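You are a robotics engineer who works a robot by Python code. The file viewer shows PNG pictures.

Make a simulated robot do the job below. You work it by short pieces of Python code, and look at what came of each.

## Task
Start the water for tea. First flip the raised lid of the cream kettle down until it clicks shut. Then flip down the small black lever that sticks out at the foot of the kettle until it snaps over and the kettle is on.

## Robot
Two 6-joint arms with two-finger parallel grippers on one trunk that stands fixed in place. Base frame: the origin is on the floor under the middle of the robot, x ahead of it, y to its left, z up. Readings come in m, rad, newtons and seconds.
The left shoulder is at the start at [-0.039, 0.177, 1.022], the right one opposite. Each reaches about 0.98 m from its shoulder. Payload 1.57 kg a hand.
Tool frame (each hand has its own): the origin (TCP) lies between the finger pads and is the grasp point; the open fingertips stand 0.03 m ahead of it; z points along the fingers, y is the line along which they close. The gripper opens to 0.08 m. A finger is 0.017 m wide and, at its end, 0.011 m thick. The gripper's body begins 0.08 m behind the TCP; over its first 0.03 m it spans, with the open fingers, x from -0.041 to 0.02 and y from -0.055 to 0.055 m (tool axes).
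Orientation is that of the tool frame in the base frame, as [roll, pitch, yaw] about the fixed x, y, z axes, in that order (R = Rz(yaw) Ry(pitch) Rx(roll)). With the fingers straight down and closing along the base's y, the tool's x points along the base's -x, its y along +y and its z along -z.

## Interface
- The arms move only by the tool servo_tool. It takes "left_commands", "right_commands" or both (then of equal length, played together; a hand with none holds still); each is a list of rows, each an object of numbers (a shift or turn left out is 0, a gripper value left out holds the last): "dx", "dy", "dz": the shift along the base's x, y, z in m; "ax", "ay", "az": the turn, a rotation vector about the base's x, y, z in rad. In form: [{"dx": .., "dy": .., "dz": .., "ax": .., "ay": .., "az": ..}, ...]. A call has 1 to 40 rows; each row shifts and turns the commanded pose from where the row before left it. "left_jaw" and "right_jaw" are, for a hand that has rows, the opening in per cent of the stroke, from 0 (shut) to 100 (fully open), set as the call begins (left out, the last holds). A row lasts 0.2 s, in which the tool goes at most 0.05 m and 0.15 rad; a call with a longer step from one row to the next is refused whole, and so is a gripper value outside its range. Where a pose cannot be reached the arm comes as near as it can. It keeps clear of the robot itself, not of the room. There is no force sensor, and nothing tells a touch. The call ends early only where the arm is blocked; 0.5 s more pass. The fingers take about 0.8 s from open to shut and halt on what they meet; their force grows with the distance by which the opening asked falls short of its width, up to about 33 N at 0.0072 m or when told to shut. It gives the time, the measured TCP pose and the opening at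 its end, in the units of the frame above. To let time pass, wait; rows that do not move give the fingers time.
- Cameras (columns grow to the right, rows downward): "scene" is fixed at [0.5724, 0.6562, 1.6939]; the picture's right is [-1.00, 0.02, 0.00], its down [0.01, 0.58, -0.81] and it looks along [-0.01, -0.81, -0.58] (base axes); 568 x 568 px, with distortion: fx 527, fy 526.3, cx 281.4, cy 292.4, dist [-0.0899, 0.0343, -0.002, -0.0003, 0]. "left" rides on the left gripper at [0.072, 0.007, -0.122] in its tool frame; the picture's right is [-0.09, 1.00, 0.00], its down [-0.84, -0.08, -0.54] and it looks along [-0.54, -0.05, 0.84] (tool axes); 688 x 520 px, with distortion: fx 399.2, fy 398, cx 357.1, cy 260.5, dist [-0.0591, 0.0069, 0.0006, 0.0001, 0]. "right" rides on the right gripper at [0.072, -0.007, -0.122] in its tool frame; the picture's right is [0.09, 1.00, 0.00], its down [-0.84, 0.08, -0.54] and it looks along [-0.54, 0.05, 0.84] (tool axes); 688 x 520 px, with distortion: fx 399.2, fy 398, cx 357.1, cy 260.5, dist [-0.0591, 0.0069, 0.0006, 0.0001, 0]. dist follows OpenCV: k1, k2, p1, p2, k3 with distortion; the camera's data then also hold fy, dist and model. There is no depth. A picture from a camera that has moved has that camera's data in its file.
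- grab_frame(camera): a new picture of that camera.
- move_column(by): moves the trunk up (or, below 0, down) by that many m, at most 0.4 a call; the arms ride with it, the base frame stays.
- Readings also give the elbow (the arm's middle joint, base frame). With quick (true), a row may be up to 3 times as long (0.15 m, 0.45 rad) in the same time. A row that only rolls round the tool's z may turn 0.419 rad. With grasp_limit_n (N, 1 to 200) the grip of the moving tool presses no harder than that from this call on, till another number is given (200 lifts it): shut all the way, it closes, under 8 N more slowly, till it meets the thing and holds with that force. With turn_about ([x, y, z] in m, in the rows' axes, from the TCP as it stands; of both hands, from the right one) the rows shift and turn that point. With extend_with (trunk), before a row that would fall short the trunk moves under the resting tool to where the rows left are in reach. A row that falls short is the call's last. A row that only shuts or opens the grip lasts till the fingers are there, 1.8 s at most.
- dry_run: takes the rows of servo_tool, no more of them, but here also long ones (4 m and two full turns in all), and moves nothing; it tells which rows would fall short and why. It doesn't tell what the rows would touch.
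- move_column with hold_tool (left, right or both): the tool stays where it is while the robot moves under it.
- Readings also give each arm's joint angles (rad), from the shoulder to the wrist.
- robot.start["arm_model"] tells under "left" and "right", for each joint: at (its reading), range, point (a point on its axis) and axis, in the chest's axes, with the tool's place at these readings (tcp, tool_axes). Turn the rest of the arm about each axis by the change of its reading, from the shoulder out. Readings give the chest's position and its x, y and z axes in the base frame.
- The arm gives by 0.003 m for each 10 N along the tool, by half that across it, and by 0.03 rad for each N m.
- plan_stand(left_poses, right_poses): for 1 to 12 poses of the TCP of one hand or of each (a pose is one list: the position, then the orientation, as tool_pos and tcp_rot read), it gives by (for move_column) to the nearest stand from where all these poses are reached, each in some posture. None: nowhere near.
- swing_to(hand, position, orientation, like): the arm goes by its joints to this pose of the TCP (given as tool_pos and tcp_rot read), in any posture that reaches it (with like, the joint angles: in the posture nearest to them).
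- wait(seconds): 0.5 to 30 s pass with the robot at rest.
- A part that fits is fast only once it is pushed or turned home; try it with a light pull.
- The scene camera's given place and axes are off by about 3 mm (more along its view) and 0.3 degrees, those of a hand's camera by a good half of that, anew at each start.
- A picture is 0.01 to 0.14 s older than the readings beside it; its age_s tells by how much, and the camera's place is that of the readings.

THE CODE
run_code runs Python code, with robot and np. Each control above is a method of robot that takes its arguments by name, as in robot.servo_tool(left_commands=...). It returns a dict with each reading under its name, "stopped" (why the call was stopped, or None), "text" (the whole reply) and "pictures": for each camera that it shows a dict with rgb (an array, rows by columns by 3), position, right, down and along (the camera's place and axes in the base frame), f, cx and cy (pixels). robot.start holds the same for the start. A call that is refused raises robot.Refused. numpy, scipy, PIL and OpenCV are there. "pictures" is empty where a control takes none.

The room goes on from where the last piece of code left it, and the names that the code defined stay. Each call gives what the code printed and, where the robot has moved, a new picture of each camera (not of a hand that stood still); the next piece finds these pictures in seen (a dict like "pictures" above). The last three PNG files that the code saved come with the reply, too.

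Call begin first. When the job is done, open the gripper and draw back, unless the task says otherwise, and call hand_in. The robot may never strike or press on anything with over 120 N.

Request:
begin()

```text
The code runs in /workdir/runs/start0.
time: 0.0
left_tool_pos: [0.3224, 0.1358, 1.3743]
left_tcp_rot: [3.141, -0.001, -3.141]
left_opening: 0.0801
left_joint angles: [-0.134, 0.079, 0.0, 0.572, -0.016, 1.461, 0.136]
left_elbow: [0.0263, 0.1748, 1.3577]
right_tool_pos: [0.3416, -0.0822, 1.3517]
right_tcp_rot: [-3.142, 0.001, -3.141]
right_opening: 0.0799
right_joint angles: [-0.288, 0.086, 0.0, 0.682, -0.031, 1.463, 0.29]
right_elbow: [0.0264, -0.1651, 1.3599]
trunk travel left (down, up): [-0.302, 0.026]
chest position: [-0.0681, -0.0004, 1.0252]
chest axes: [[0.9937, -0.0002, -0.1116], [0.0002, 1.0, 0.0], [0.1116, 0.0, 0.9937]]
at 0 s; pictures: scene, right, left
```

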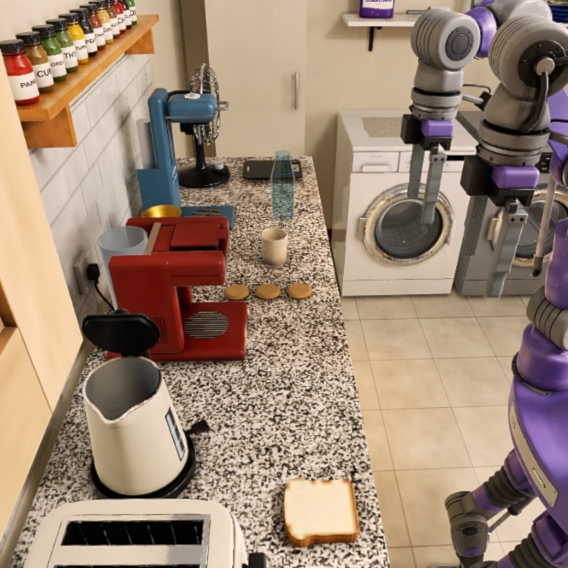

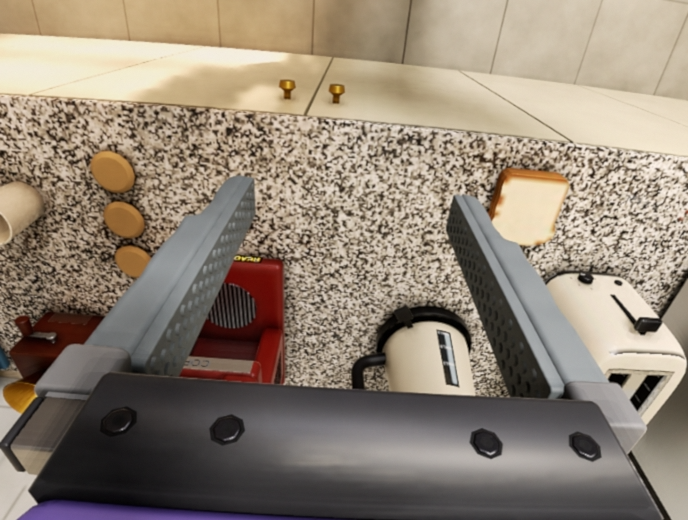

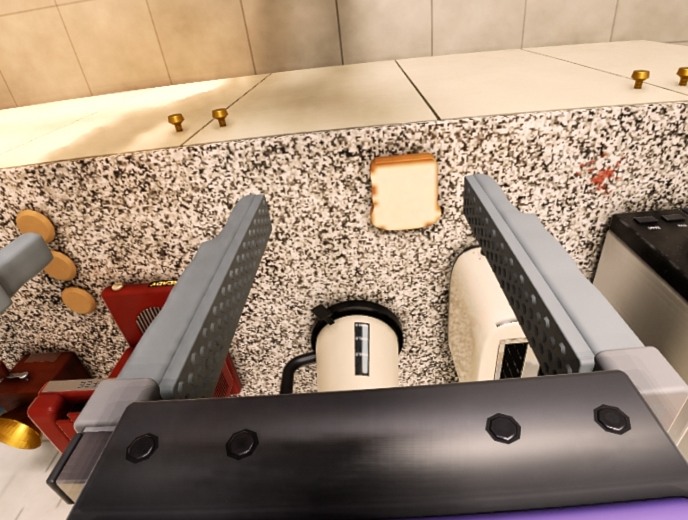

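```python
import cv2, json
from PIL import Image
st=robot.start
print({k:v for k,v in st.items() if k not in ('pictures','text')})
for n,p in st['pictures'].items():
    print(n,{k:v for k,v in p.items() if k!='rgb'})
def crop(p,box,s,name):
    im=Image.fromarray(p['rgb']).crop(box)
    im=im.resize((im.width*s,im.height*s),Image.LANCZOS); im.save(name)
P0=st['pictures']
crop(P0['scene'],(50,290,250,520),5,'a.png')
crop(P0['left'],(260,280,440,410),6,'b.png')
crop(P0['right'],(330,280,510,410),6,'c.png')
```

```text
{'stopped': None, 'time': 0.0, 'left_tool_pos': [0.3224, 0.1358, 1.3743], 'left_tcp_rot': [3.141, -0.001, -3.141], 'left_opening': 0.0801, 'left_joint angles': [-0.134, 0.079, 0.0, 0.572, -0.016, 1.461, 0.136], 'left_elbow': [0.0263, 0.1748, 1.3577], 'right_tool_pos': [0.3416, -0.0822, 1.3517], 'right_tcp_rot': [-3.142, 0.001, -3.141], 'right_opening': 0.0799, 'right_joint angles': [-0.288, 0.086, 0.0, 0.682, -0.031, 1.463, 0.29], 'right_elbow': [0.0264, -0.1651, 1.3599], 'trunk travel left (down, up)': [-0.302, 0.026], 'chest position': [-0.0681, -0.0004, 1.0252], 'chest axes': [[0.9937, -0.0002, -0.1116], [0.0002, 1.0, 0.0], [0.1116, 0.0, 0.9937]], 'arm_model': {'left': {'at': [-0.13509, 0.07889, 0.0, 0.57229, -0.01501, 1.45997, 0.13579], 'range': [[-2.25147, 2.25147], [-0.90757, 1.46608], [0.0, 0.0], [0.48869, 2.9147], [-2.86234, 2.86234], [-2.00713, 2.00713], [-3.00197, 3.00197]], 'point': [[0.03, 0.1766, -0.1619], [0.03, 0.1766, 0.0], [0.038, 0.1755, 0.1026], [0.0568, 0.1729, 0.3421], [0.2268, 0.1498, 0.6084], [0.3259, 0.1363, 0.6084], [0.3332, 0.1363, 0.5438]], 'axis': [[0.0, 0.0, 1.0], [0.0, 0.0, 0.0], [0.0, 0.0, 0.0], [0.0, 0.0, 0.0], [-0.9909, 0.1347, 0.0], [0.1347, 0.9908, 0.0151], [-0.1116, 0.0, 0.9938]], 'slides': [False, False, False, False, False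, False, False], 'tcp': [0.3505, 0.1363, 0.3898], 'tool_axes': [[-0.9938, 0.0002, -0.1116], [0.0002, 1.0, 0.0], [0.1116, 0.0, -0.9938]]}, 'right': {'at': [-0.28746, 0.0857, 0.0, 0.6833, -0.03194, 1.46328, 0.28955], 'range': [[-2.25147, 2.25147], [-0.90757, 1.46608], [0.0, 0.0], [0.48869, 2.9147], [-2.86234, 2.86234], [-2.00713, 2.00713], [-3.00197, 3.00197]], 'point': [[0.03, -0.1766, -0.1619], [0.03, -0.1766, 0.0], [0.0385, -0.1741, 0.1026], [0.0582, -0.1682, 0.3419], [0.25, -0.1115, 0.5876], [0.3459, -0.0832, 0.5876], [0.3532, -0.0832, 0.523]], 'axis': [[0.0, 0.0, -1.0], [0.0, 0.0, 0.0], [0.0, 0.0, 0.0], [0.0, 0.0, 0.0], [0.959, 0.2836, 0.0], [-0.2834, 0.9585, -0.032], [0.1119, -0.0001, -0.9937]], 'slides': [False, False, False, False, False, False, False], 'tcp': [0.3705, -0.0832, 0.369], 'tool_axes': [[-0.9937, 0.0003, -0.1119], [0.0003, 1.0, 0.0], [0.1119, -0.0001, -0.9937]]}}}
scene {'position': array([0.5724, 0.6562, 1.6939]), 'right': array([-0.9998,  0.0182,  0.    ]), 'down': array([ 0.0105,  0.5803, -0.8143]), 'along': array([-0.0148, -0.8142, -0.5804]), 'f': 527.0, 'cx': 281.4, 'cy': 292.4, 'fy': 526.3, 'dist': array([-0.0899,  0.0343, -0.002 , -0.0003,  0.    ]), 'model': 'radial', 'age_s': 0.033}
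right {'position': array([ 0.2663, -0.0902,  1.4731]), 'right': array([-9.010e-02,  9.959e-01, -7.000e-04]), 'down': array([0.8364, 0.076 , 0.5428]), 'along': array([ 0.5406,  0.0484, -0.8398]), 'f': 399.2, 'cx': 357.1, 'cy': 260.5, 'fy': 398.0, 'dist': array([-0.0591,  0.0069,  0.0006,  0.0001,  0.    ]), 'model': 'radial', 'age_s': 0.044}
left {'position': array([0.2504, 0.1413, 1.4957]), 'right': array([9.100e-02, 9.958e-01, 5.000e-04]), 'down': array([ 0.8362, -0.0766,  0.5431]), 'along': array([ 0.5409, -0.049 , -0.8397]), 'f': 399.2, 'cx': 357.1, 'cy': 260.5, 'fy': 398.0, 'dist': array([-0.0591,  0.0069,  0.0006,  0.0001,  0.    ]), 'model': 'radial', 'age_s': 0.031}
at 0 s; pictures: a.png, b.png, c.png
```

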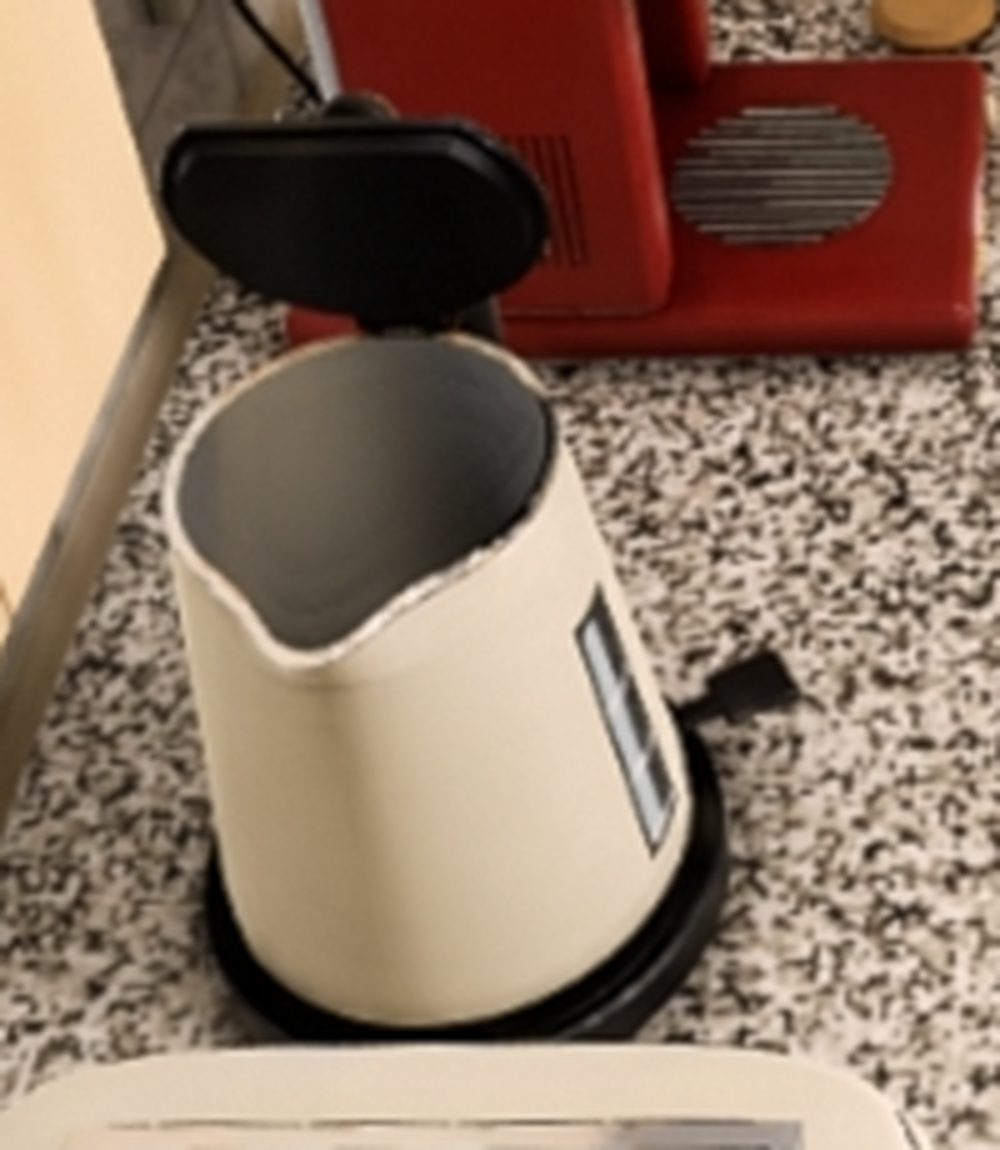

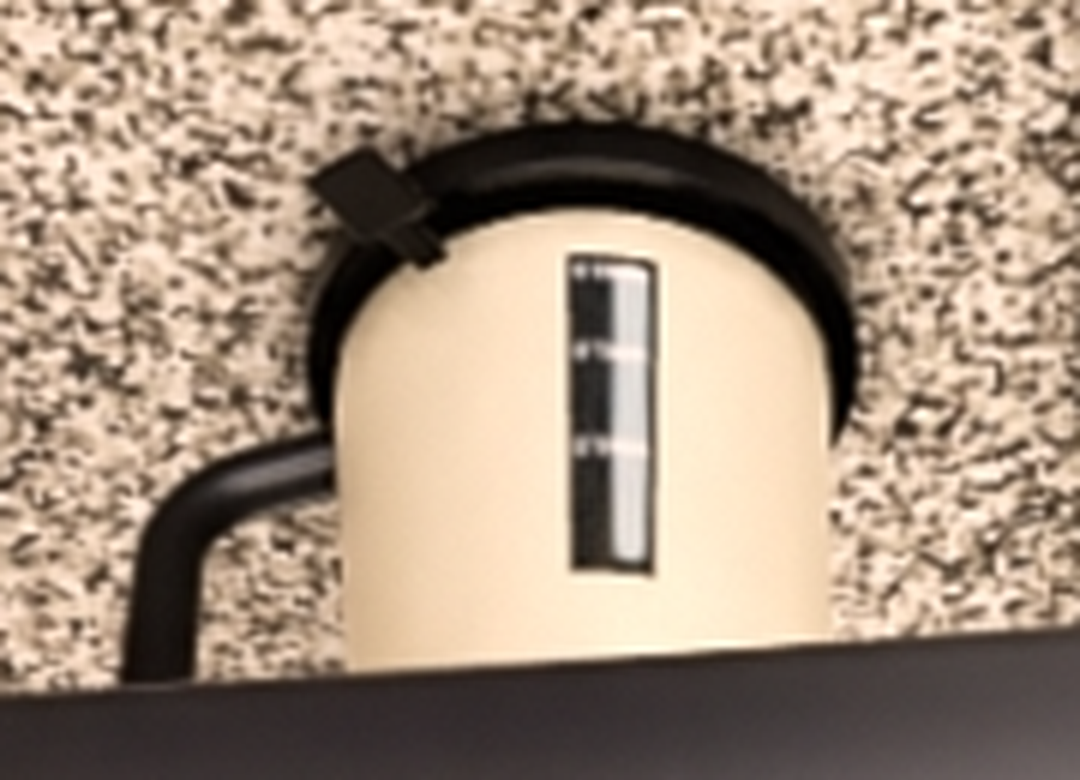

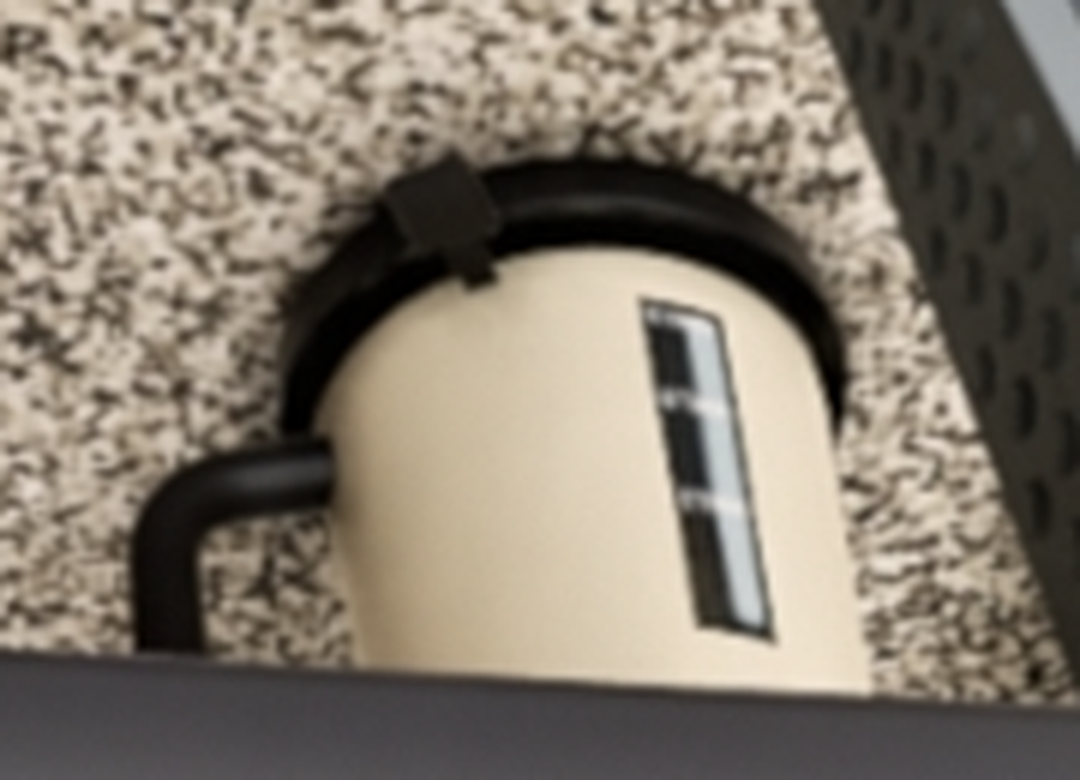

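```python
from scipy.spatial.transform import Rotation as Rot
def Kof(p): return np.array([[p['f'],0,p['cx']],[0,p['fy'],p['cy']],[0,0,1]])
def Rof(p):
    M=np.array([p['right'],p['down'],p['along']]).T
    u,s,vt=np.linalg.svd(M); return u@vt
def ray(p,uv):
    n=cv2.undistortPoints(np.array([[uv]],float),Kof(p),np.array(p['dist'],float))[0,0]
    d=Rof(p)@np.array([n[0],n[1],1.]); return np.array(p['position'],float),d/np.linalg.norm(d)
def proj(p,X):
    X=np.atleast_2d(np.array(X,float)); c=(X-p['position'])@Rof(p)
    return cv2.projectPoints(c,np.zeros(3),np.zeros(3),Kof(p),np.array(p['dist'],float))[0][:,0]
def tri(obs):
    A=np.zeros((3,3));b=np.zeros(3)
    for p,uv in obs:
        o,d=ray(p,uv);M=np.eye(3)-np.outer(d,d);A+=M;b+=M@o
    X=np.linalg.solve(A,b)
    return X.round(4),[np.round(proj(p,X)[0]-uv,1).tolist() for p,uv in obs]
def onz(p,uv,z):
    o,d=ray(p,uv);return (o+d*(z-o[2])/d[2]).round(4)
S=lambda x,y:(P0['scene'],(50+x/5-.5,290+y/5-.5))
L=lambda x,y:(P0['left'],(260+x/6-.5,280+y/6-.5))
R_=lambda x,y:(P0['right'],(330+x/6-.5,280+y/6-.5))
print('lever pad',tri([S(755,685),L(370,195),R_(440,205)]))
print('lever root',tri([S(675,715),L(430,258),R_(480,283)]))
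print('gauge top +y',tri([S(577,632),L(655,573),R_(775,640)]))
print('gauge top -y',tri([S(600,587),L(572,572),R_(698,627)]))
print('gauge bot +y',tri([S(655,857),L(658,260),R_(720,315)]))
print('biscuit',tri([(P0['scene'],(299,290)),(P0['left'],(35,225)),(P0['right'],(112,171))]))
print('bread',tri([(P0['scene'],(320,507)),(P0['left'],(405,196)),(P0['right'],(530,210))]))
```

```text
lever pad (array([0.7061, 0.0307, 0.9494]), [[0.2, 1.7], [-2.8, 0.4], [1.6, 0.8]])
lever root (array([0.7324, 0.0459, 0.9511]), [[0.5, 1.8], [-2.4, 1.0], [1.2, 0.4]])
gauge top +y (array([0.7415, 0.1109, 1.0699]), [[0.3, 1.8], [-2.6, 0.8], [1.5, 0.7]])
gauge top -y (array([0.7383, 0.0901, 1.0693]), [[-0.2, 0.9], [-2.0, 0.1], [1.4, 0.5]])
gauge bot +y (array([0.7293, 0.1148, 0.962 ]), [[0.5, 1.8], [-2.5, 0.8], [1.4, 0.5]])
biscuit (array([ 0.5042, -0.4375,  0.9142]), [[1.3, 2.2], [-2.5, 1.1], [-0.5, 2.3]])
bread (array([0.5   , 0.1891, 0.9396]), [[1.8, 1.5], [-1.4, 0.3], [-0.2, 1.8]])
at 0 s; pictures: none, as the robot has not moved
```

```python
last={'r':robot.start}
def pose(h):
    r=last['r']; return np.array(r[h+'_tool_pos']),Rot.from_euler('xyz',r[h+'_tcp_rot'])
def rows_to(p0,R0,p1,R1,step=0.03,astep=0.1):
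    d=np.array(p1)-p0; w=(R1*R0.inv()).as_rotvec()
    n=max(1,int(np.ceil(max(np.linalg.norm(d)/step,np.linalg.norm(w)/astep))))
    return [dict(dx=d[0]/n,dy=d[1]/n,dz=d[2]/n,ax=w[0]/n,ay=w[1]/n,az=w[2]/n) for _ in range(n)]
def show(r):
    for k in ('stopped','time','left_tool_pos','left_tcp_rot','left_opening','left_joint angles','left_elbow','right_tool_pos','right_tcp_rot','right_opening','right_joint angles','right_elbow','chest position'):
        if k in r: print(k,r[k])
def servo(**k):
    r=robot.servo_tool(**k); last['r']={**last['r'],**r}; return r
n=6
r=servo(left_commands=[dict(dx=0.17/n,dy=0.06/n,dz=0.0/n,ay=-0.5/n)]*n,
        right_commands=[dict(dx=0.15/n,dy=-0.03/n,dz=0.0/n,ay=-0.5/n)]*n)
print(r['text'])
```

```text
time: 1.7
left_tool_pos: [0.4929, 0.1975, 1.3726]
left_tcp_rot: [-3.139, 0.497, 3.139]
left_opening: 0.0801
left_joint angles: [0.056, 0.216, 0.0, 0.644, 0.044, 0.962, -0.073]
left_elbow: [0.0727, 0.1811, 1.3456]
right_tool_pos: [0.4888, -0.1141, 1.3511]
right_tcp_rot: [3.138, 0.499, 3.14]
right_opening: 0.0799
right_joint angles: [-0.168, 0.138, 0.0, 0.775, -0.113, 0.969, 0.202]
right_elbow: [0.0471, -0.1712, 1.3539]
left joints allow a turn about the tool's z of: [2.793, -2.967]
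right joints allow a turn about the tool's z of: [2.793, -3.142]
trunk travel left (down, up): [-0.302, 0.026]
chest position: [-0.068, -0.0003, 1.0252]
chest axes: [[0.9937, 0.0, -0.1117], [0.0, 1.0, -0.0001], [0.1117, 0.0001, 0.9937]]
at 2 s; pictures: scene, right, left
```

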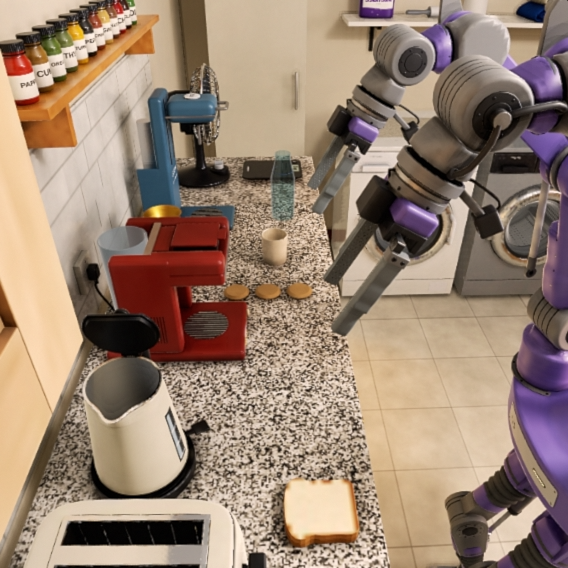

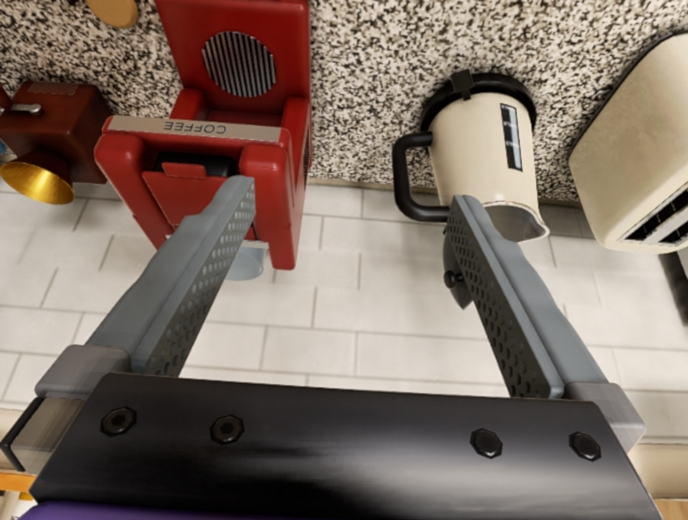

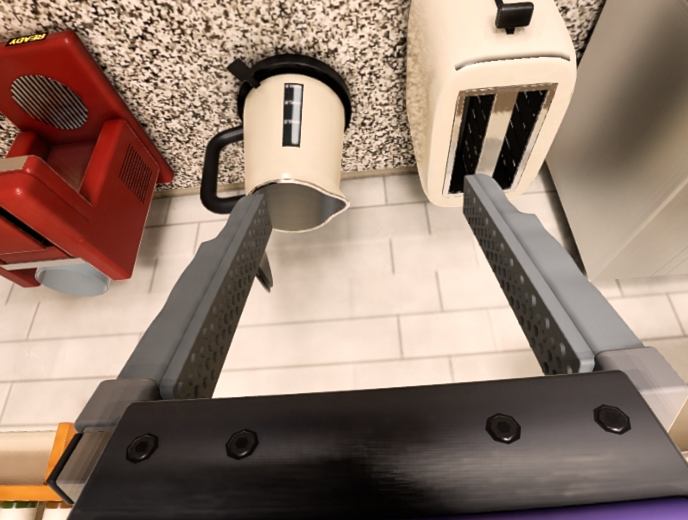

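```python
P1=dict(seen)
n=5
r=servo(left_commands=[dict(dx=0.08/n,dy=-0.09/n,dz=-0.02/n)]*n,
        right_commands=[dict(dx=0.04/n,dy=-0.03/n,dz=-0.02/n,az=0.35/n)]*n)
show(r)
P2=dict(r['pictures'])
print(P2.keys())
```

```text
stopped None
time 3.2
left_tool_pos [0.54, 0.1429, 1.3619]
left_tcp_rot [-3.14, 0.497, 3.139]
left_opening 0.0801
left_joint angles [-0.08, 0.518, 0.0, 0.469, -0.054, 0.963, 0.096]
left_elbow [0.162, 0.1613, 1.3014]
right_tool_pos [0.5226, -0.1373, 1.3348]
right_tcp_rot [3.136, 0.498, -2.862]
right_opening 0.0799
right_joint angles [-0.023, 0.206, 0.0, 0.817, 0.148, 0.981, -0.311]
right_elbow [0.0674, -0.1751, 1.3463]
chest position [-0.0695, -0.0006, 1.0267]
dict_keys([])
at 3 s; pictures: scene, right, left
```

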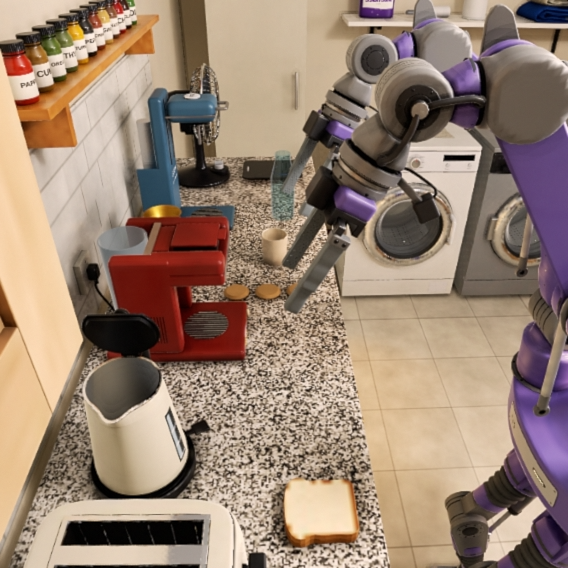

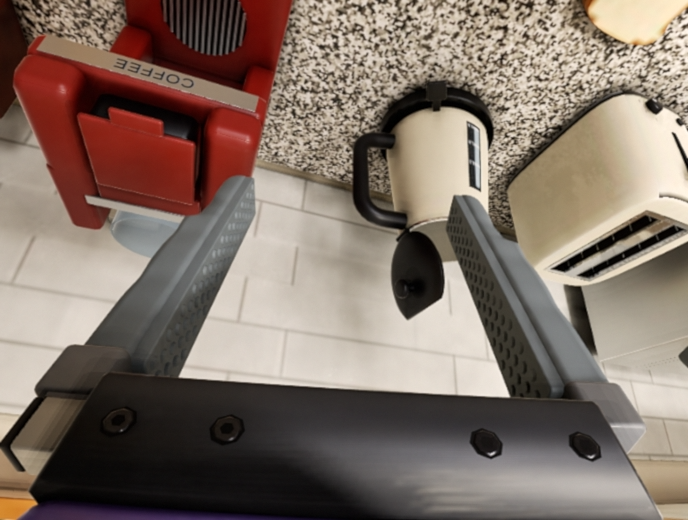

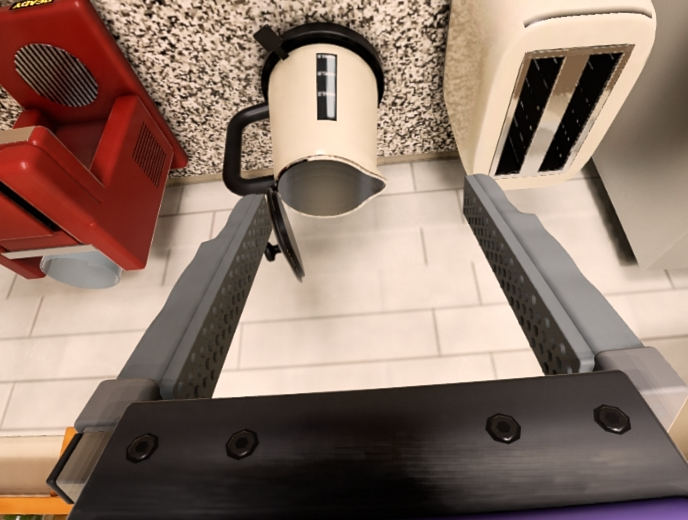

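```python
print(r['text'])
P2=dict(seen)
def crop(p,box,s,name,gamma=1.0):
    a=(255*(p['rgb']/255.)**gamma).astype(np.uint8)
    im=Image.fromarray(a).crop(box)
    im=im.resize((im.width*s,im.height*s),Image.LANCZOS); im.save(name)
crop(P2['left'],(210,10,410,300),4,'a.png',0.6)
crop(P2['right'],(330,60,530,330),4,'b.png',0.6)
crop(P2['scene'],(60,295,230,505),5,'c.png',0.6)
```

```text
time: 3.2
left_tool_pos: [0.54, 0.1429, 1.3619]
left_tcp_rot: [-3.14, 0.497, 3.139]
left_opening: 0.0801
left_joint angles: [-0.08, 0.518, 0.0, 0.469, -0.054, 0.963, 0.096]
left_elbow: [0.162, 0.1613, 1.3014]
left hand out of reach, approached as far as the arm can: row 4 (row 4: joint 3 at its end (1 is at the shoulder); short by 0.024 m and 0.0 rad)
right_tool_pos: [0.5226, -0.1373, 1.3348]
right_tcp_rot: [3.136, 0.498, -2.862]
right_opening: 0.0799
right_joint angles: [-0.023, 0.206, 0.0, 0.817, 0.148, 0.981, -0.311]
right_elbow: [0.0674, -0.1751, 1.3463]
left joints allow a turn about the tool's z of: [2.967, -2.793]
right joints allow a turn about the tool's z of: [3.316, -2.618]
trunk travel left (down, up): [-0.303, 0.025]
chest position: [-0.0695, -0.0006, 1.0267]
chest axes: [[0.9939, 0.0, -0.1104], [0.0, 1.0, 0.0], [0.1104, 0.0, 0.9939]]
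at 3 s; pictures: a.png, b.png, c.png
```

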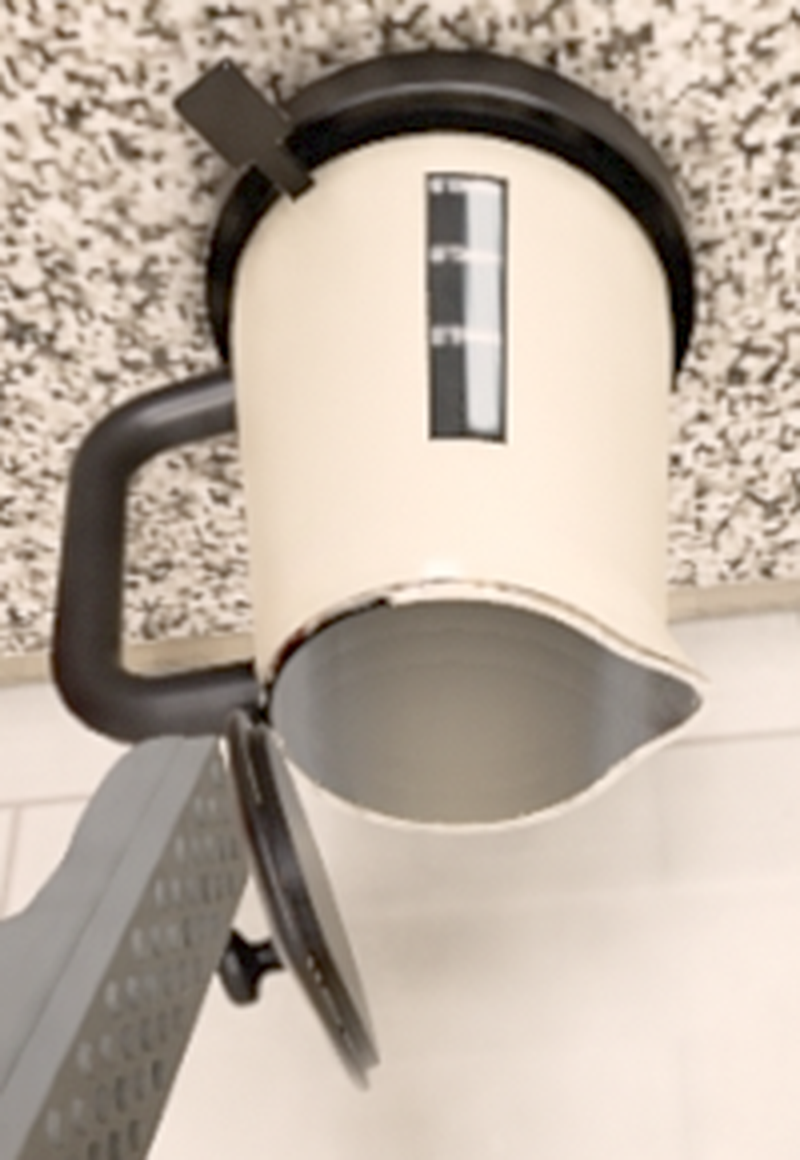

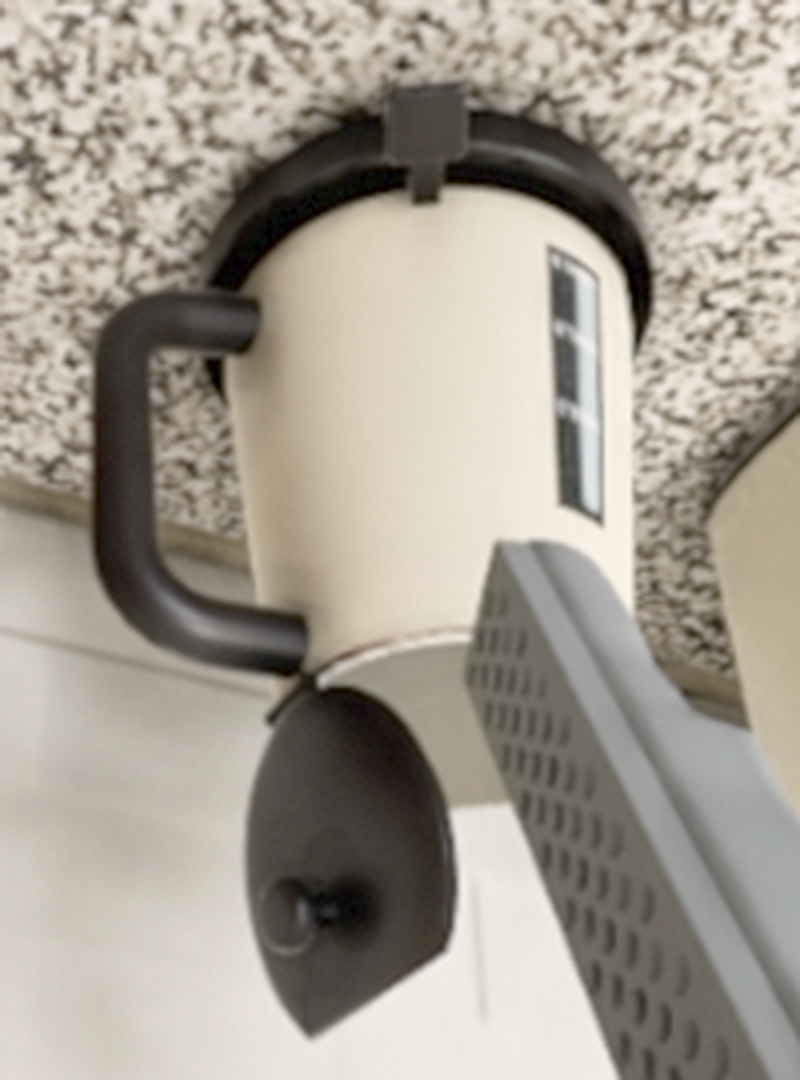

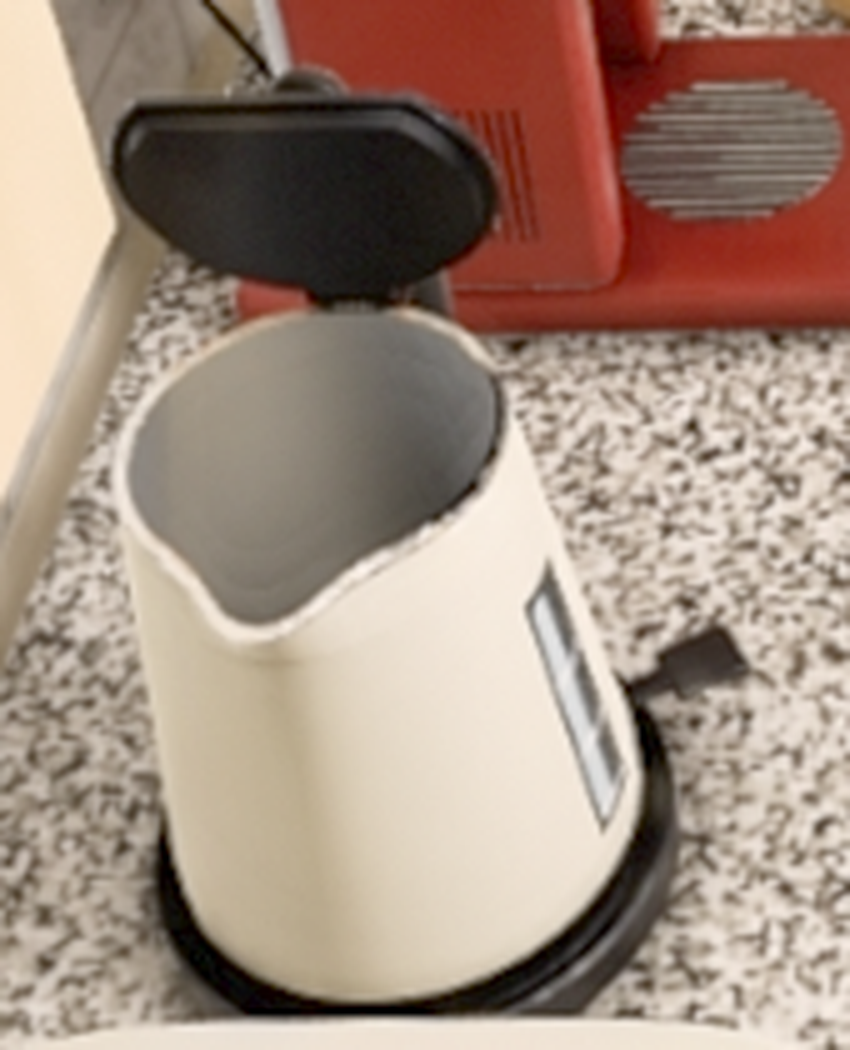

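```python
def C(p,x0,y0,s): return lambda x,y:(p,(x0+x/s-.5,y0+y/s-.5))
L=C(P2['left'],210,10,4);R_=C(P2['right'],330,60,4);S=C(P2['scene'],60,295,5)
print('lid far corner',tri([L(366,1088),R_(311,1037),S(135,100)]))
print('lid near corner',tri([L(312,965),R_(447,948),S(412,97)]))
print('knob top',tri([L(232,968),R_(285,916)]))
print('hinge near end',tri([R_(310,682),S(405,298),L(262,705)]))
print('hinge far end',tri([R_(270,720),S(308,298)]))
print('spout',tri([L(707,700),S(252,642)]))
print('lever c1',tri([L(176,102),R_(390,88),S(725,627)]))
print('lever c2',tri([L(226,60),R_(466,86),S(747,665)]))
print('lever c3',tri([L(240,170),R_(390,163),S(660,655)]))
print('lever c4',tri([L(292,128),R_(466,160),S(682,695)]))
print('lever root',tri([L(305,190),R_(426,200)]))
print('gauge top +y',tri([S(527,607),L(507,442),R_(603,523)]))
print('gauge top -y',tri([S(551,562),L(430,439),R_(560,505)]))
print('gauge bot +y',tri([S(604,832),L(508,178),R_(598,267)]))
for z in (1.12,1.13,1.14):
    print(z)
    for c,pts in ((L,[(265,705),(330,612),(450,580),(560,600),(300,775),(460,830),(570,805),(707,700)]),(S,[(115,480),(160,375),(360,303),(470,335),(505,410),(450,515),(252,642)])):
        print([onz(*c(*q),z)[:2].tolist() for q in pts])
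```

```text
lid far corner (array([0.8458, 0.052 , 1.2245]), [[-1.2, 1.0], [0.3, 0.4], [0.2, 1.3]])
lid near corner (array([0.7643, 0.0539, 1.2263]), [[-2.5, -0.8], [0.7, 2.0], [-0.4, 1.4]])
knob top (array([0.8053, 0.0225, 1.2024]), [[-0.0, 0.5], [0.1, -0.4]])
hinge near end (array([0.7885, 0.0273, 1.1239]), [[2.4, -1.4], [-0.8, 1.3], [-3.1, 2.7]])
hinge far end (array([0.8193, 0.0243, 1.1241]), [[-0.1, 0.1], [0.1, 0.1]])
spout (array([0.8044, 0.1648, 1.1207]), [[-0.1, 0.1], [0.1, 0.1]])
lever c1 (array([0.7004, 0.0131, 0.9483]), [[-1.9, 0.3], [0.2, 1.2], [0.4, 1.2]])
lever c2 (array([0.6887, 0.0336, 0.951 ]), [[-1.1, 1.1], [-0.6, 1.4], [1.3, 1.3]])
lever c3 (array([0.7237, 0.0273, 0.9508]), [[-2.0, 0.1], [1.0, 0.4], [-0.4, 0.7]])
lever c4 (array([0.7114, 0.0484, 0.9533]), [[-1.3, 1.0], [0.1, 0.6], [0.6, 1.0]])
lever root (array([0.7368, 0.0478, 0.9454]), [[-0.0, -0.2], [-0.1, 0.1]])
gauge top +y (array([0.7415, 0.1101, 1.0701]), [[0.4, 1.3], [-1.9, 0.2], [0.3, 1.2]])
gauge top -y (array([0.7374, 0.09  , 1.0706]), [[0.1, 0.3], [-0.4, 0.2], [0.1, 0.2]])
gauge bot +y (array([0.7295, 0.1134, 0.9613]), [[0.7, 1.4], [-1.9, -0.3], [-0.1, 1.8]])
1.12
[[0.7888, 0.0317], [0.7517, 0.0601], [0.7437, 0.0954], [0.7555, 0.1246], [0.8246, 0.0338], [0.8626, 0.0798], [0.8535, 0.1182], [0.805, 0.1649]]
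[[0.8618, 0.101], [0.8603, 0.0554], [0.8036, 0.0221], [0.765, 0.0376], [0.7482, 0.0716], [0.7573, 0.1155], [0.8048, 0.164]]
1.13
[[0.7771, 0.0354], [0.7411, 0.0629], [0.7333, 0.0971], [0.7448, 0.1254], [0.8117, 0.0374], [0.8484, 0.0819], [0.8397, 0.1191], [0.7927, 0.1644]]
[[0.8567, 0.1106], [0.8553, 0.0659], [0.7996, 0.0332], [0.7616, 0.0484], [0.7451, 0.0818], [0.7541, 0.125], [0.8008, 0.1726]]
1.14
[[0.7653, 0.0391], [0.7305, 0.0656], [0.723, 0.0987], [0.7341, 0.1261], [0.7987, 0.041], [0.8343, 0.0841], [0.8259, 0.1201], [0.7804, 0.1638]]
[[0.8517, 0.1203], [0.8502, 0.0763], [0.7955, 0.0442], [0.7583, 0.0592], [0.742, 0.092], [0.7509, 0.1344], [0.7967, 0.1812]]
at 3 s; pictures: none, as the robot has not moved
```

```python
def ori(pitch,yaw,roll=0):
    return Rot.from_euler('z',yaw)*Rot.from_euler('y',-np.radians(pitch))*Rot.from_euler('xyz',[np.pi,0,np.pi])*Rot.from_euler('z',roll)
def goto(h,p,R,step=0.03,astep=0.1,dry=False,**k):
    p0,R0=pose(h); rows=rows_to(p0,R0,p,R,step,astep)
    if dry: return robot.dry_run(**{h+'_commands':rows})
    return servo(**{h+'_commands':rows},**k)
r=goto('left',[0.48,0.30,1.23],ori(42,-0.58)); print(r['text'])
H=np.array([0.804,0.026,1.124])
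RL=ori(65,0.35)
def lidpt(th,u,n,x):
    t=np.radians(th); return np.array([x,H[1]+u*np.cos(t)-n*np.sin(t),H[2]+u*np.sin(t)+n*np.cos(t)])
def tipcorners(R):
    return R.apply([[sx*0.0085,sy*0.011,0.03] for sx in(-1,1) for sy in(-1,1)])
def tcp_for(th,u,n,x,R):
    # TCP such that the fingertip's nearest corner is n above the lid plane, tip centre at u, x
    t=np.radians(th); nv=np.array([0,-np.sin(t),np.cos(t)])
    tip=R.apply([0,0,0.03]); off=min((tipcorners(R)-tip)@nv)
    return lidpt(th,u,n-off,x)-tip
way=[tcp_for(90,0.082,0.012,0.70,RL),tcp_for(90,0.082,0.012,0.777,RL)]+[tcp_for(t,0.082,0.008,0.777,RL) for t in range(80,-1,-10)]
p0,R0=pose('right');rows=[]
for w in way:
    rows+=rows_to(p0,R0,w,RL,0.05,0.15);p0,R0=w,RL
print(np.round(way,3)); print(robot.dry_run(right_commands=rows)['text'])
```

```text
time: 6.0
left_tool_pos: [0.5238, 0.2858, 1.2712]
left_tcp_rot: [-2.946, 0.435, 2.625]
left_opening: 0.0801
left_joint angles: [0.403, 0.799, 0.0, 0.471, 0.524, 1.37, -1.042]
left_elbow: [0.2088, 0.2706, 1.2143]
right_tool_pos: [0.5226, -0.1374, 1.3348]
right_tcp_rot: [3.137, 0.498, -2.862]
right_opening: 0.0799
right_joint angles: [-0.023, 0.298, 0.0, 0.67, 0.148, 0.963, -0.312]
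right_elbow: [0.0932, -0.1723, 1.3192]
left joints allow a turn about the tool's z of: [1.92, -4.014]
trunk travel left (down, up): [-0.289, 0.039]
chest position: [-0.0775, 0.0009, 1.0111]
chest axes: [[0.9918, 0.0, -0.1279], [0.0, 1.0, 0.0001], [0.1279, -0.0001, 0.9918]]
stopped in row 8 (left hand): the arm was blocked; the commanded pose is now the measured one
[[ 0.674 -0.007  1.219]
 [ 0.751 -0.007  1.219]
 [ 0.751  0.013  1.221]
 [ 0.751  0.027  1.22 ]
 [ 0.751  0.041  1.218]
 [ 0.751  0.054  1.212]
 [ 0.751  0.067  1.205]
 [ 0.751  0.078  1.194]
 [ 0.751  0.087  1.182]
 [ 0.751  0.094  1.168]
 [ 0.751  0.099  1.152]]
every row is in reach
at 6 s; pictures: scene, left
```

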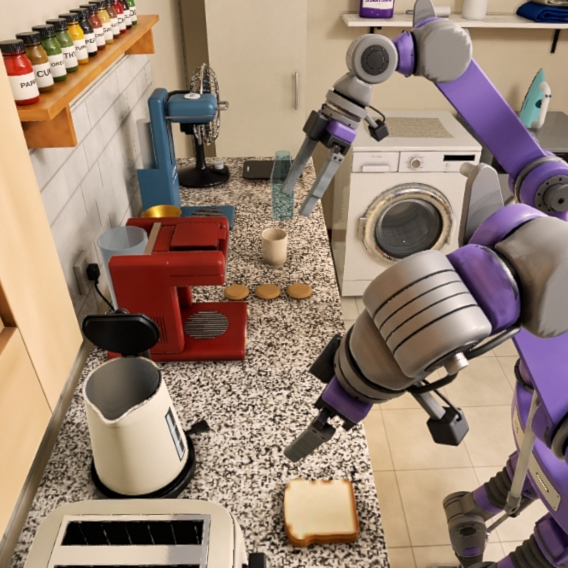

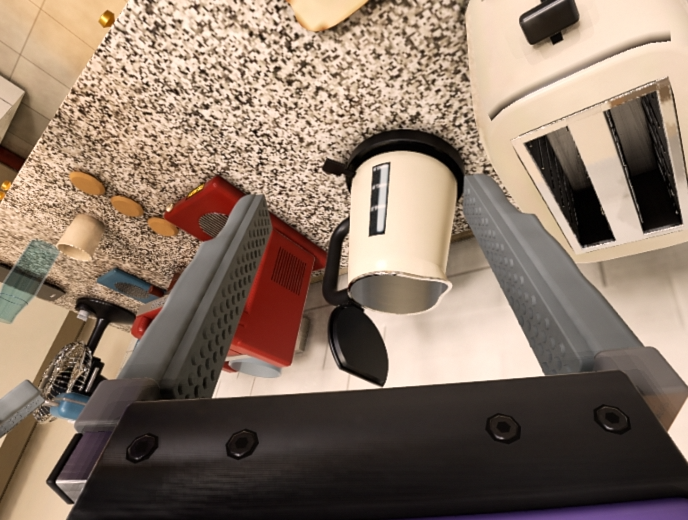

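```python
P3=dict(seen)
p,R=pose('left'); w=p-R.apply([0,0,0.22]); sh=np.array([-0.048,0.177,1.01]); print(w,np.linalg.norm(w-sh))
rows=[dict(dx=-0.015,dy=-0.002,dz=0.0)]*4
print(robot.dry_run(left_commands=rows)['text'])
r=servo(left_commands=rows);print(r['text'])
```

```text
[0.46584312 0.36789549 1.46690726] 0.7136105993310565
left hand would fall short: row 1, 2, 3, 4 (row 1: joint 3 at its end (1 is at the shoulder); short by 0.015 m and 0.0 rad; another posture of the arm reaches the last pose; with extend_with the robot looks for a place from which the rows are in reach)
time: 6.3
left_tool_pos: [0.5241, 0.286, 1.271]
left_tcp_rot: [-2.946, 0.435, 2.625]
left_opening: 0.0801
left_joint angles: [0.401, 0.801, 0.0, 0.471, 0.524, 1.37, -1.04]
left_elbow: [0.2088, 0.2706, 1.2143]
left hand out of reach, approached as far as the arm can: row 1 (row 1: joint 3 at its end (1 is at the shoulder); short by 0.015 m and 0.0 rad)
right_tool_pos: [0.5228, -0.1372, 1.3348]
right_tcp_rot: [3.137, 0.498, -2.862]
right_opening: 0.0799
right_joint angles: [-0.023, 0.298, 0.0, 0.67, 0.148, 0.963, -0.312]
right_elbow: [0.0932, -0.1723, 1.3192]
left joints allow a turn about the tool's z of: [1.92, -4.014]
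trunk travel left (down, up): [-0.289, 0.039]
chest position: [-0.0773, 0.0011, 1.0112]
chest axes: [[0.9918, 0.0, -0.1281], [0.0, 1.0, -0.0001], [0.1281, 0.0001, 0.9918]]
at 6 s; pictures: scene
```

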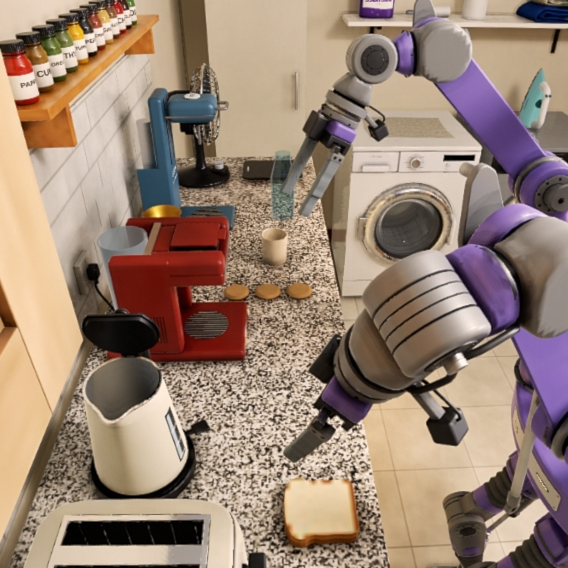

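```python
Ro=ori(42,-0.58)
try:
    r=robot.swing_to(hand='left',position=[0.48,0.30,1.26],orientation=Ro.as_euler('xyz').tolist(),like=[0.4,0.2,0,1.1,0.6,1.0,-1.0])
    last['r']={**last['r'],**r};print(r['text'])
except robot.Refused as e: print('refused',e)
```

```text
time: 9.0
left_tool_pos: [0.5258, 0.3068, 1.297]
left_tcp_rot: [-3.032, 0.597, 2.591]
left_opening: 0.0801
left_joint angles: [0.476, 0.71, 0.0, 0.469, 0.658, 1.276, -1.194]
left_elbow: [0.182, 0.2798, 1.2241]
right_tool_pos: [0.5226, -0.1372, 1.3348]
right_tcp_rot: [3.137, 0.498, -2.862]
right_opening: 0.0799
right_joint angles: [-0.023, 0.459, 0.0, 0.469, 0.148, 0.953, -0.314]
right_elbow: [0.1424, -0.1726, 1.2831]
trunk travel left (down, up): [-0.289, 0.039]
chest position: [-0.0823, -0.0, 1.0009]
chest axes: [[0.9905, 0.0, -0.1372], [0.0, 1.0, 0.0], [0.1372, 0.0, 0.9905]]
at 9 s; pictures: scene, left
```

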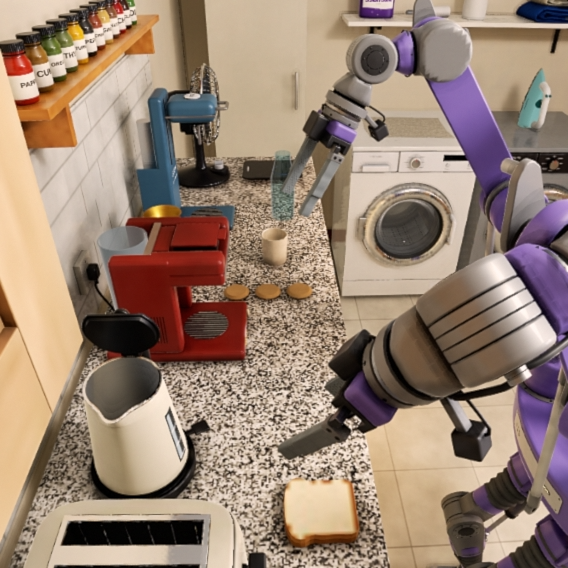

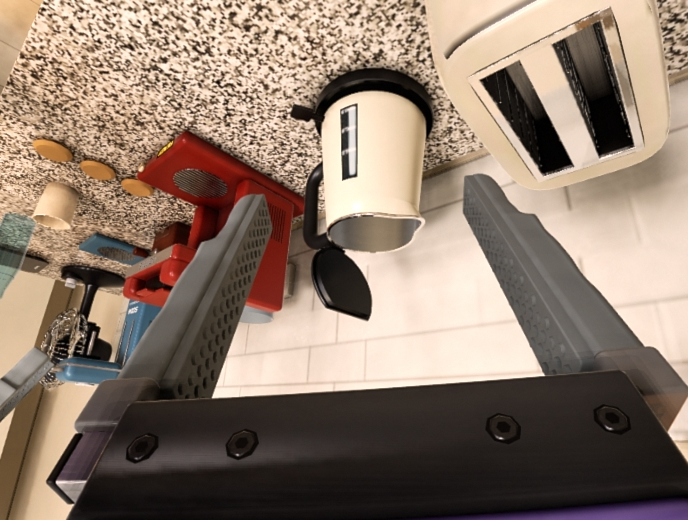

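```python
P4=dict(seen)
def wrist_fk(h,j1,j2,j3):
    r=last['r'];c=np.array(r['chest position']);A=np.array(r['chest axes']).T
    s=1 if h=='left' else -1
    rad=0.3432*np.sin(j2)+0.3168*np.sin(j3)+0.1; z=0.3432*np.cos(j2)+0.3168*np.cos(j3)
    return c+A@np.array([0.03+rad*np.cos(j1),s*(0.1766+rad*np.sin(j1)),z])
for h in('left','right'):
    p,R=pose(h);j=last['r'][h+'_joint angles']
    print(h,p-R.apply([0,0,0.22]),wrist_fk(h,j[0],j[1],j[3]))
def jrows(h,seq):
    j=last['r'][h+'_joint angles'];w0=wrist_fk(h,j[0],j[1],j[3]);rows=[]
    for a,b in seq:
        w=wrist_fk(h,j[0],a,b);d=w-w0;w0=w
        rows.append(dict(dx=d[0],dy=d[1],dz=d[2]))
    return rows
rr=jrows('right',[(0.40,0.48),(0.34,0.49),(0.28,0.51),(0.22,0.55),(0.18,0.62),(0.14,0.70),(0.10,0.78),(0.06,0.86)])
print(np.round([[q['dx'],q['dy'],q['dz']] for q in rr],3))
print(robot.dry_run(right_commands=rr)['text'])
ll=jrows('left',[(0.65,0.475),(0.59,0.475),(0.53,0.475),(0.47,0.475),(0.41,0.48),(0.35,0.49),(0.29,0.51),(0.23,0.55),(0.18,0.62),(0.14,0.70),(0.10,0.78)])
print(robot.dry_run(left_commands=ll)['text'])
```

```text
left [0.4336229  0.3916243  1.47785414] [0.43295128 0.39054698 1.47755103]
right [ 0.42187338 -0.16717116  1.52807669] [ 0.41978884 -0.16751011  1.52723245]
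[[-0.014 -0.     0.009]
 [-0.015 -0.     0.008]
 [-0.013 -0.     0.005]
 [-0.009 -0.    -0.   ]
 [ 0.004  0.    -0.01 ]
 [ 0.005  0.    -0.014]
 [ 0.003  0.    -0.016]
 [ 0.001  0.    -0.018]]
every row is in reach
every row is in reach
at 9 s; pictures: scene
```

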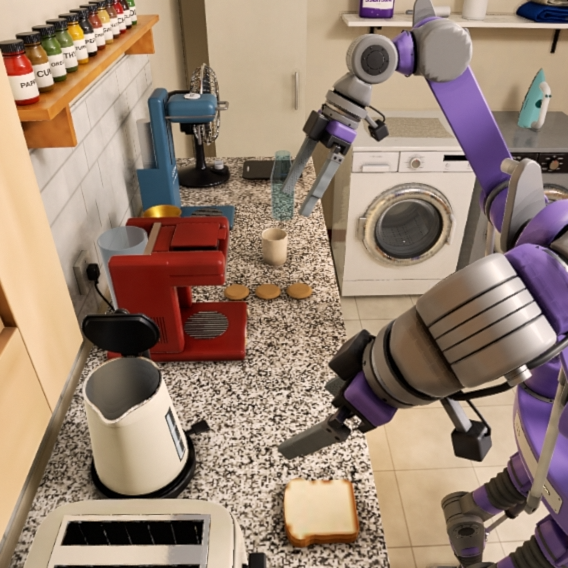

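```python
r=servo(right_commands=rr);print(r['text'])
if r['right_joint angles'][3]-r['right_joint angles'][1]>0.3:
    ll=jrows('left',[(0.65,0.475),(0.59,0.475),(0.53,0.475),(0.47,0.475),(0.41,0.48),(0.35,0.49),(0.29,0.51),(0.23,0.55),(0.18,0.62),(0.14,0.70),(0.10,0.78)])
    r=servo(left_commands=ll);print(r['text'])
```

```text
time: 11.3
left_tool_pos: [0.5259, 0.3068, 1.2969]
left_tcp_rot: [-3.031, 0.597, 2.59]
left_opening: 0.0801
left_joint angles: [0.476, 0.71, 0.0, 0.469, 0.658, 1.276, -1.194]
left_elbow: [0.182, 0.2798, 1.2241]
right_tool_pos: [0.4816, -0.1391, 1.2997]
right_tcp_rot: [3.137, 0.498, -2.862]
right_opening: 0.0799
right_joint angles: [-0.023, 0.059, 0.0, 0.86, 0.148, 0.953, -0.314]
right_elbow: [0.0136, -0.1754, 1.3339]
right joints allow a turn about the tool's z of: [3.316, -2.618]
trunk travel left (down, up): [-0.28, 0.048]
chest position: [-0.0822, -0.0, 1.0009]
chest axes: [[0.9905, 0.0, -0.1373], [0.0, 1.0, 0.0], [0.1373, 0.0, 0.9905]]
time: 14.0
left_tool_pos: [0.4316, 0.2564, 1.3344]
left_tcp_rot: [-3.03, 0.598, 2.591]
left_opening: 0.0801
left_joint angles: [0.48, 0.099, 0.0, 0.78, 0.66, 1.278, -1.196]
left_elbow: [0.0249, 0.1927, 1.3335]
right_tool_pos: [0.4815, -0.1391, 1.2998]
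right_tcp_rot: [3.137, 0.498, -2.862]
right_opening: 0.0799
right_joint angles: [-0.023, 0.061, 0.0, 0.859, 0.148, 0.953, -0.314]
right_elbow: [0.0159, -0.1757, 1.3333]
left joints allow a turn about the tool's z of: [1.745, -4.189]
trunk travel left (down, up): [-0.28, 0.048]
chest position: [-0.0823, -0.0, 1.0007]
chest axes: [[0.9905, 0.0, -0.1375], [0.0, 1.0, 0.0], [0.1375, 0.0, 0.9905]]
at 14 s; pictures: scene, right, left
```

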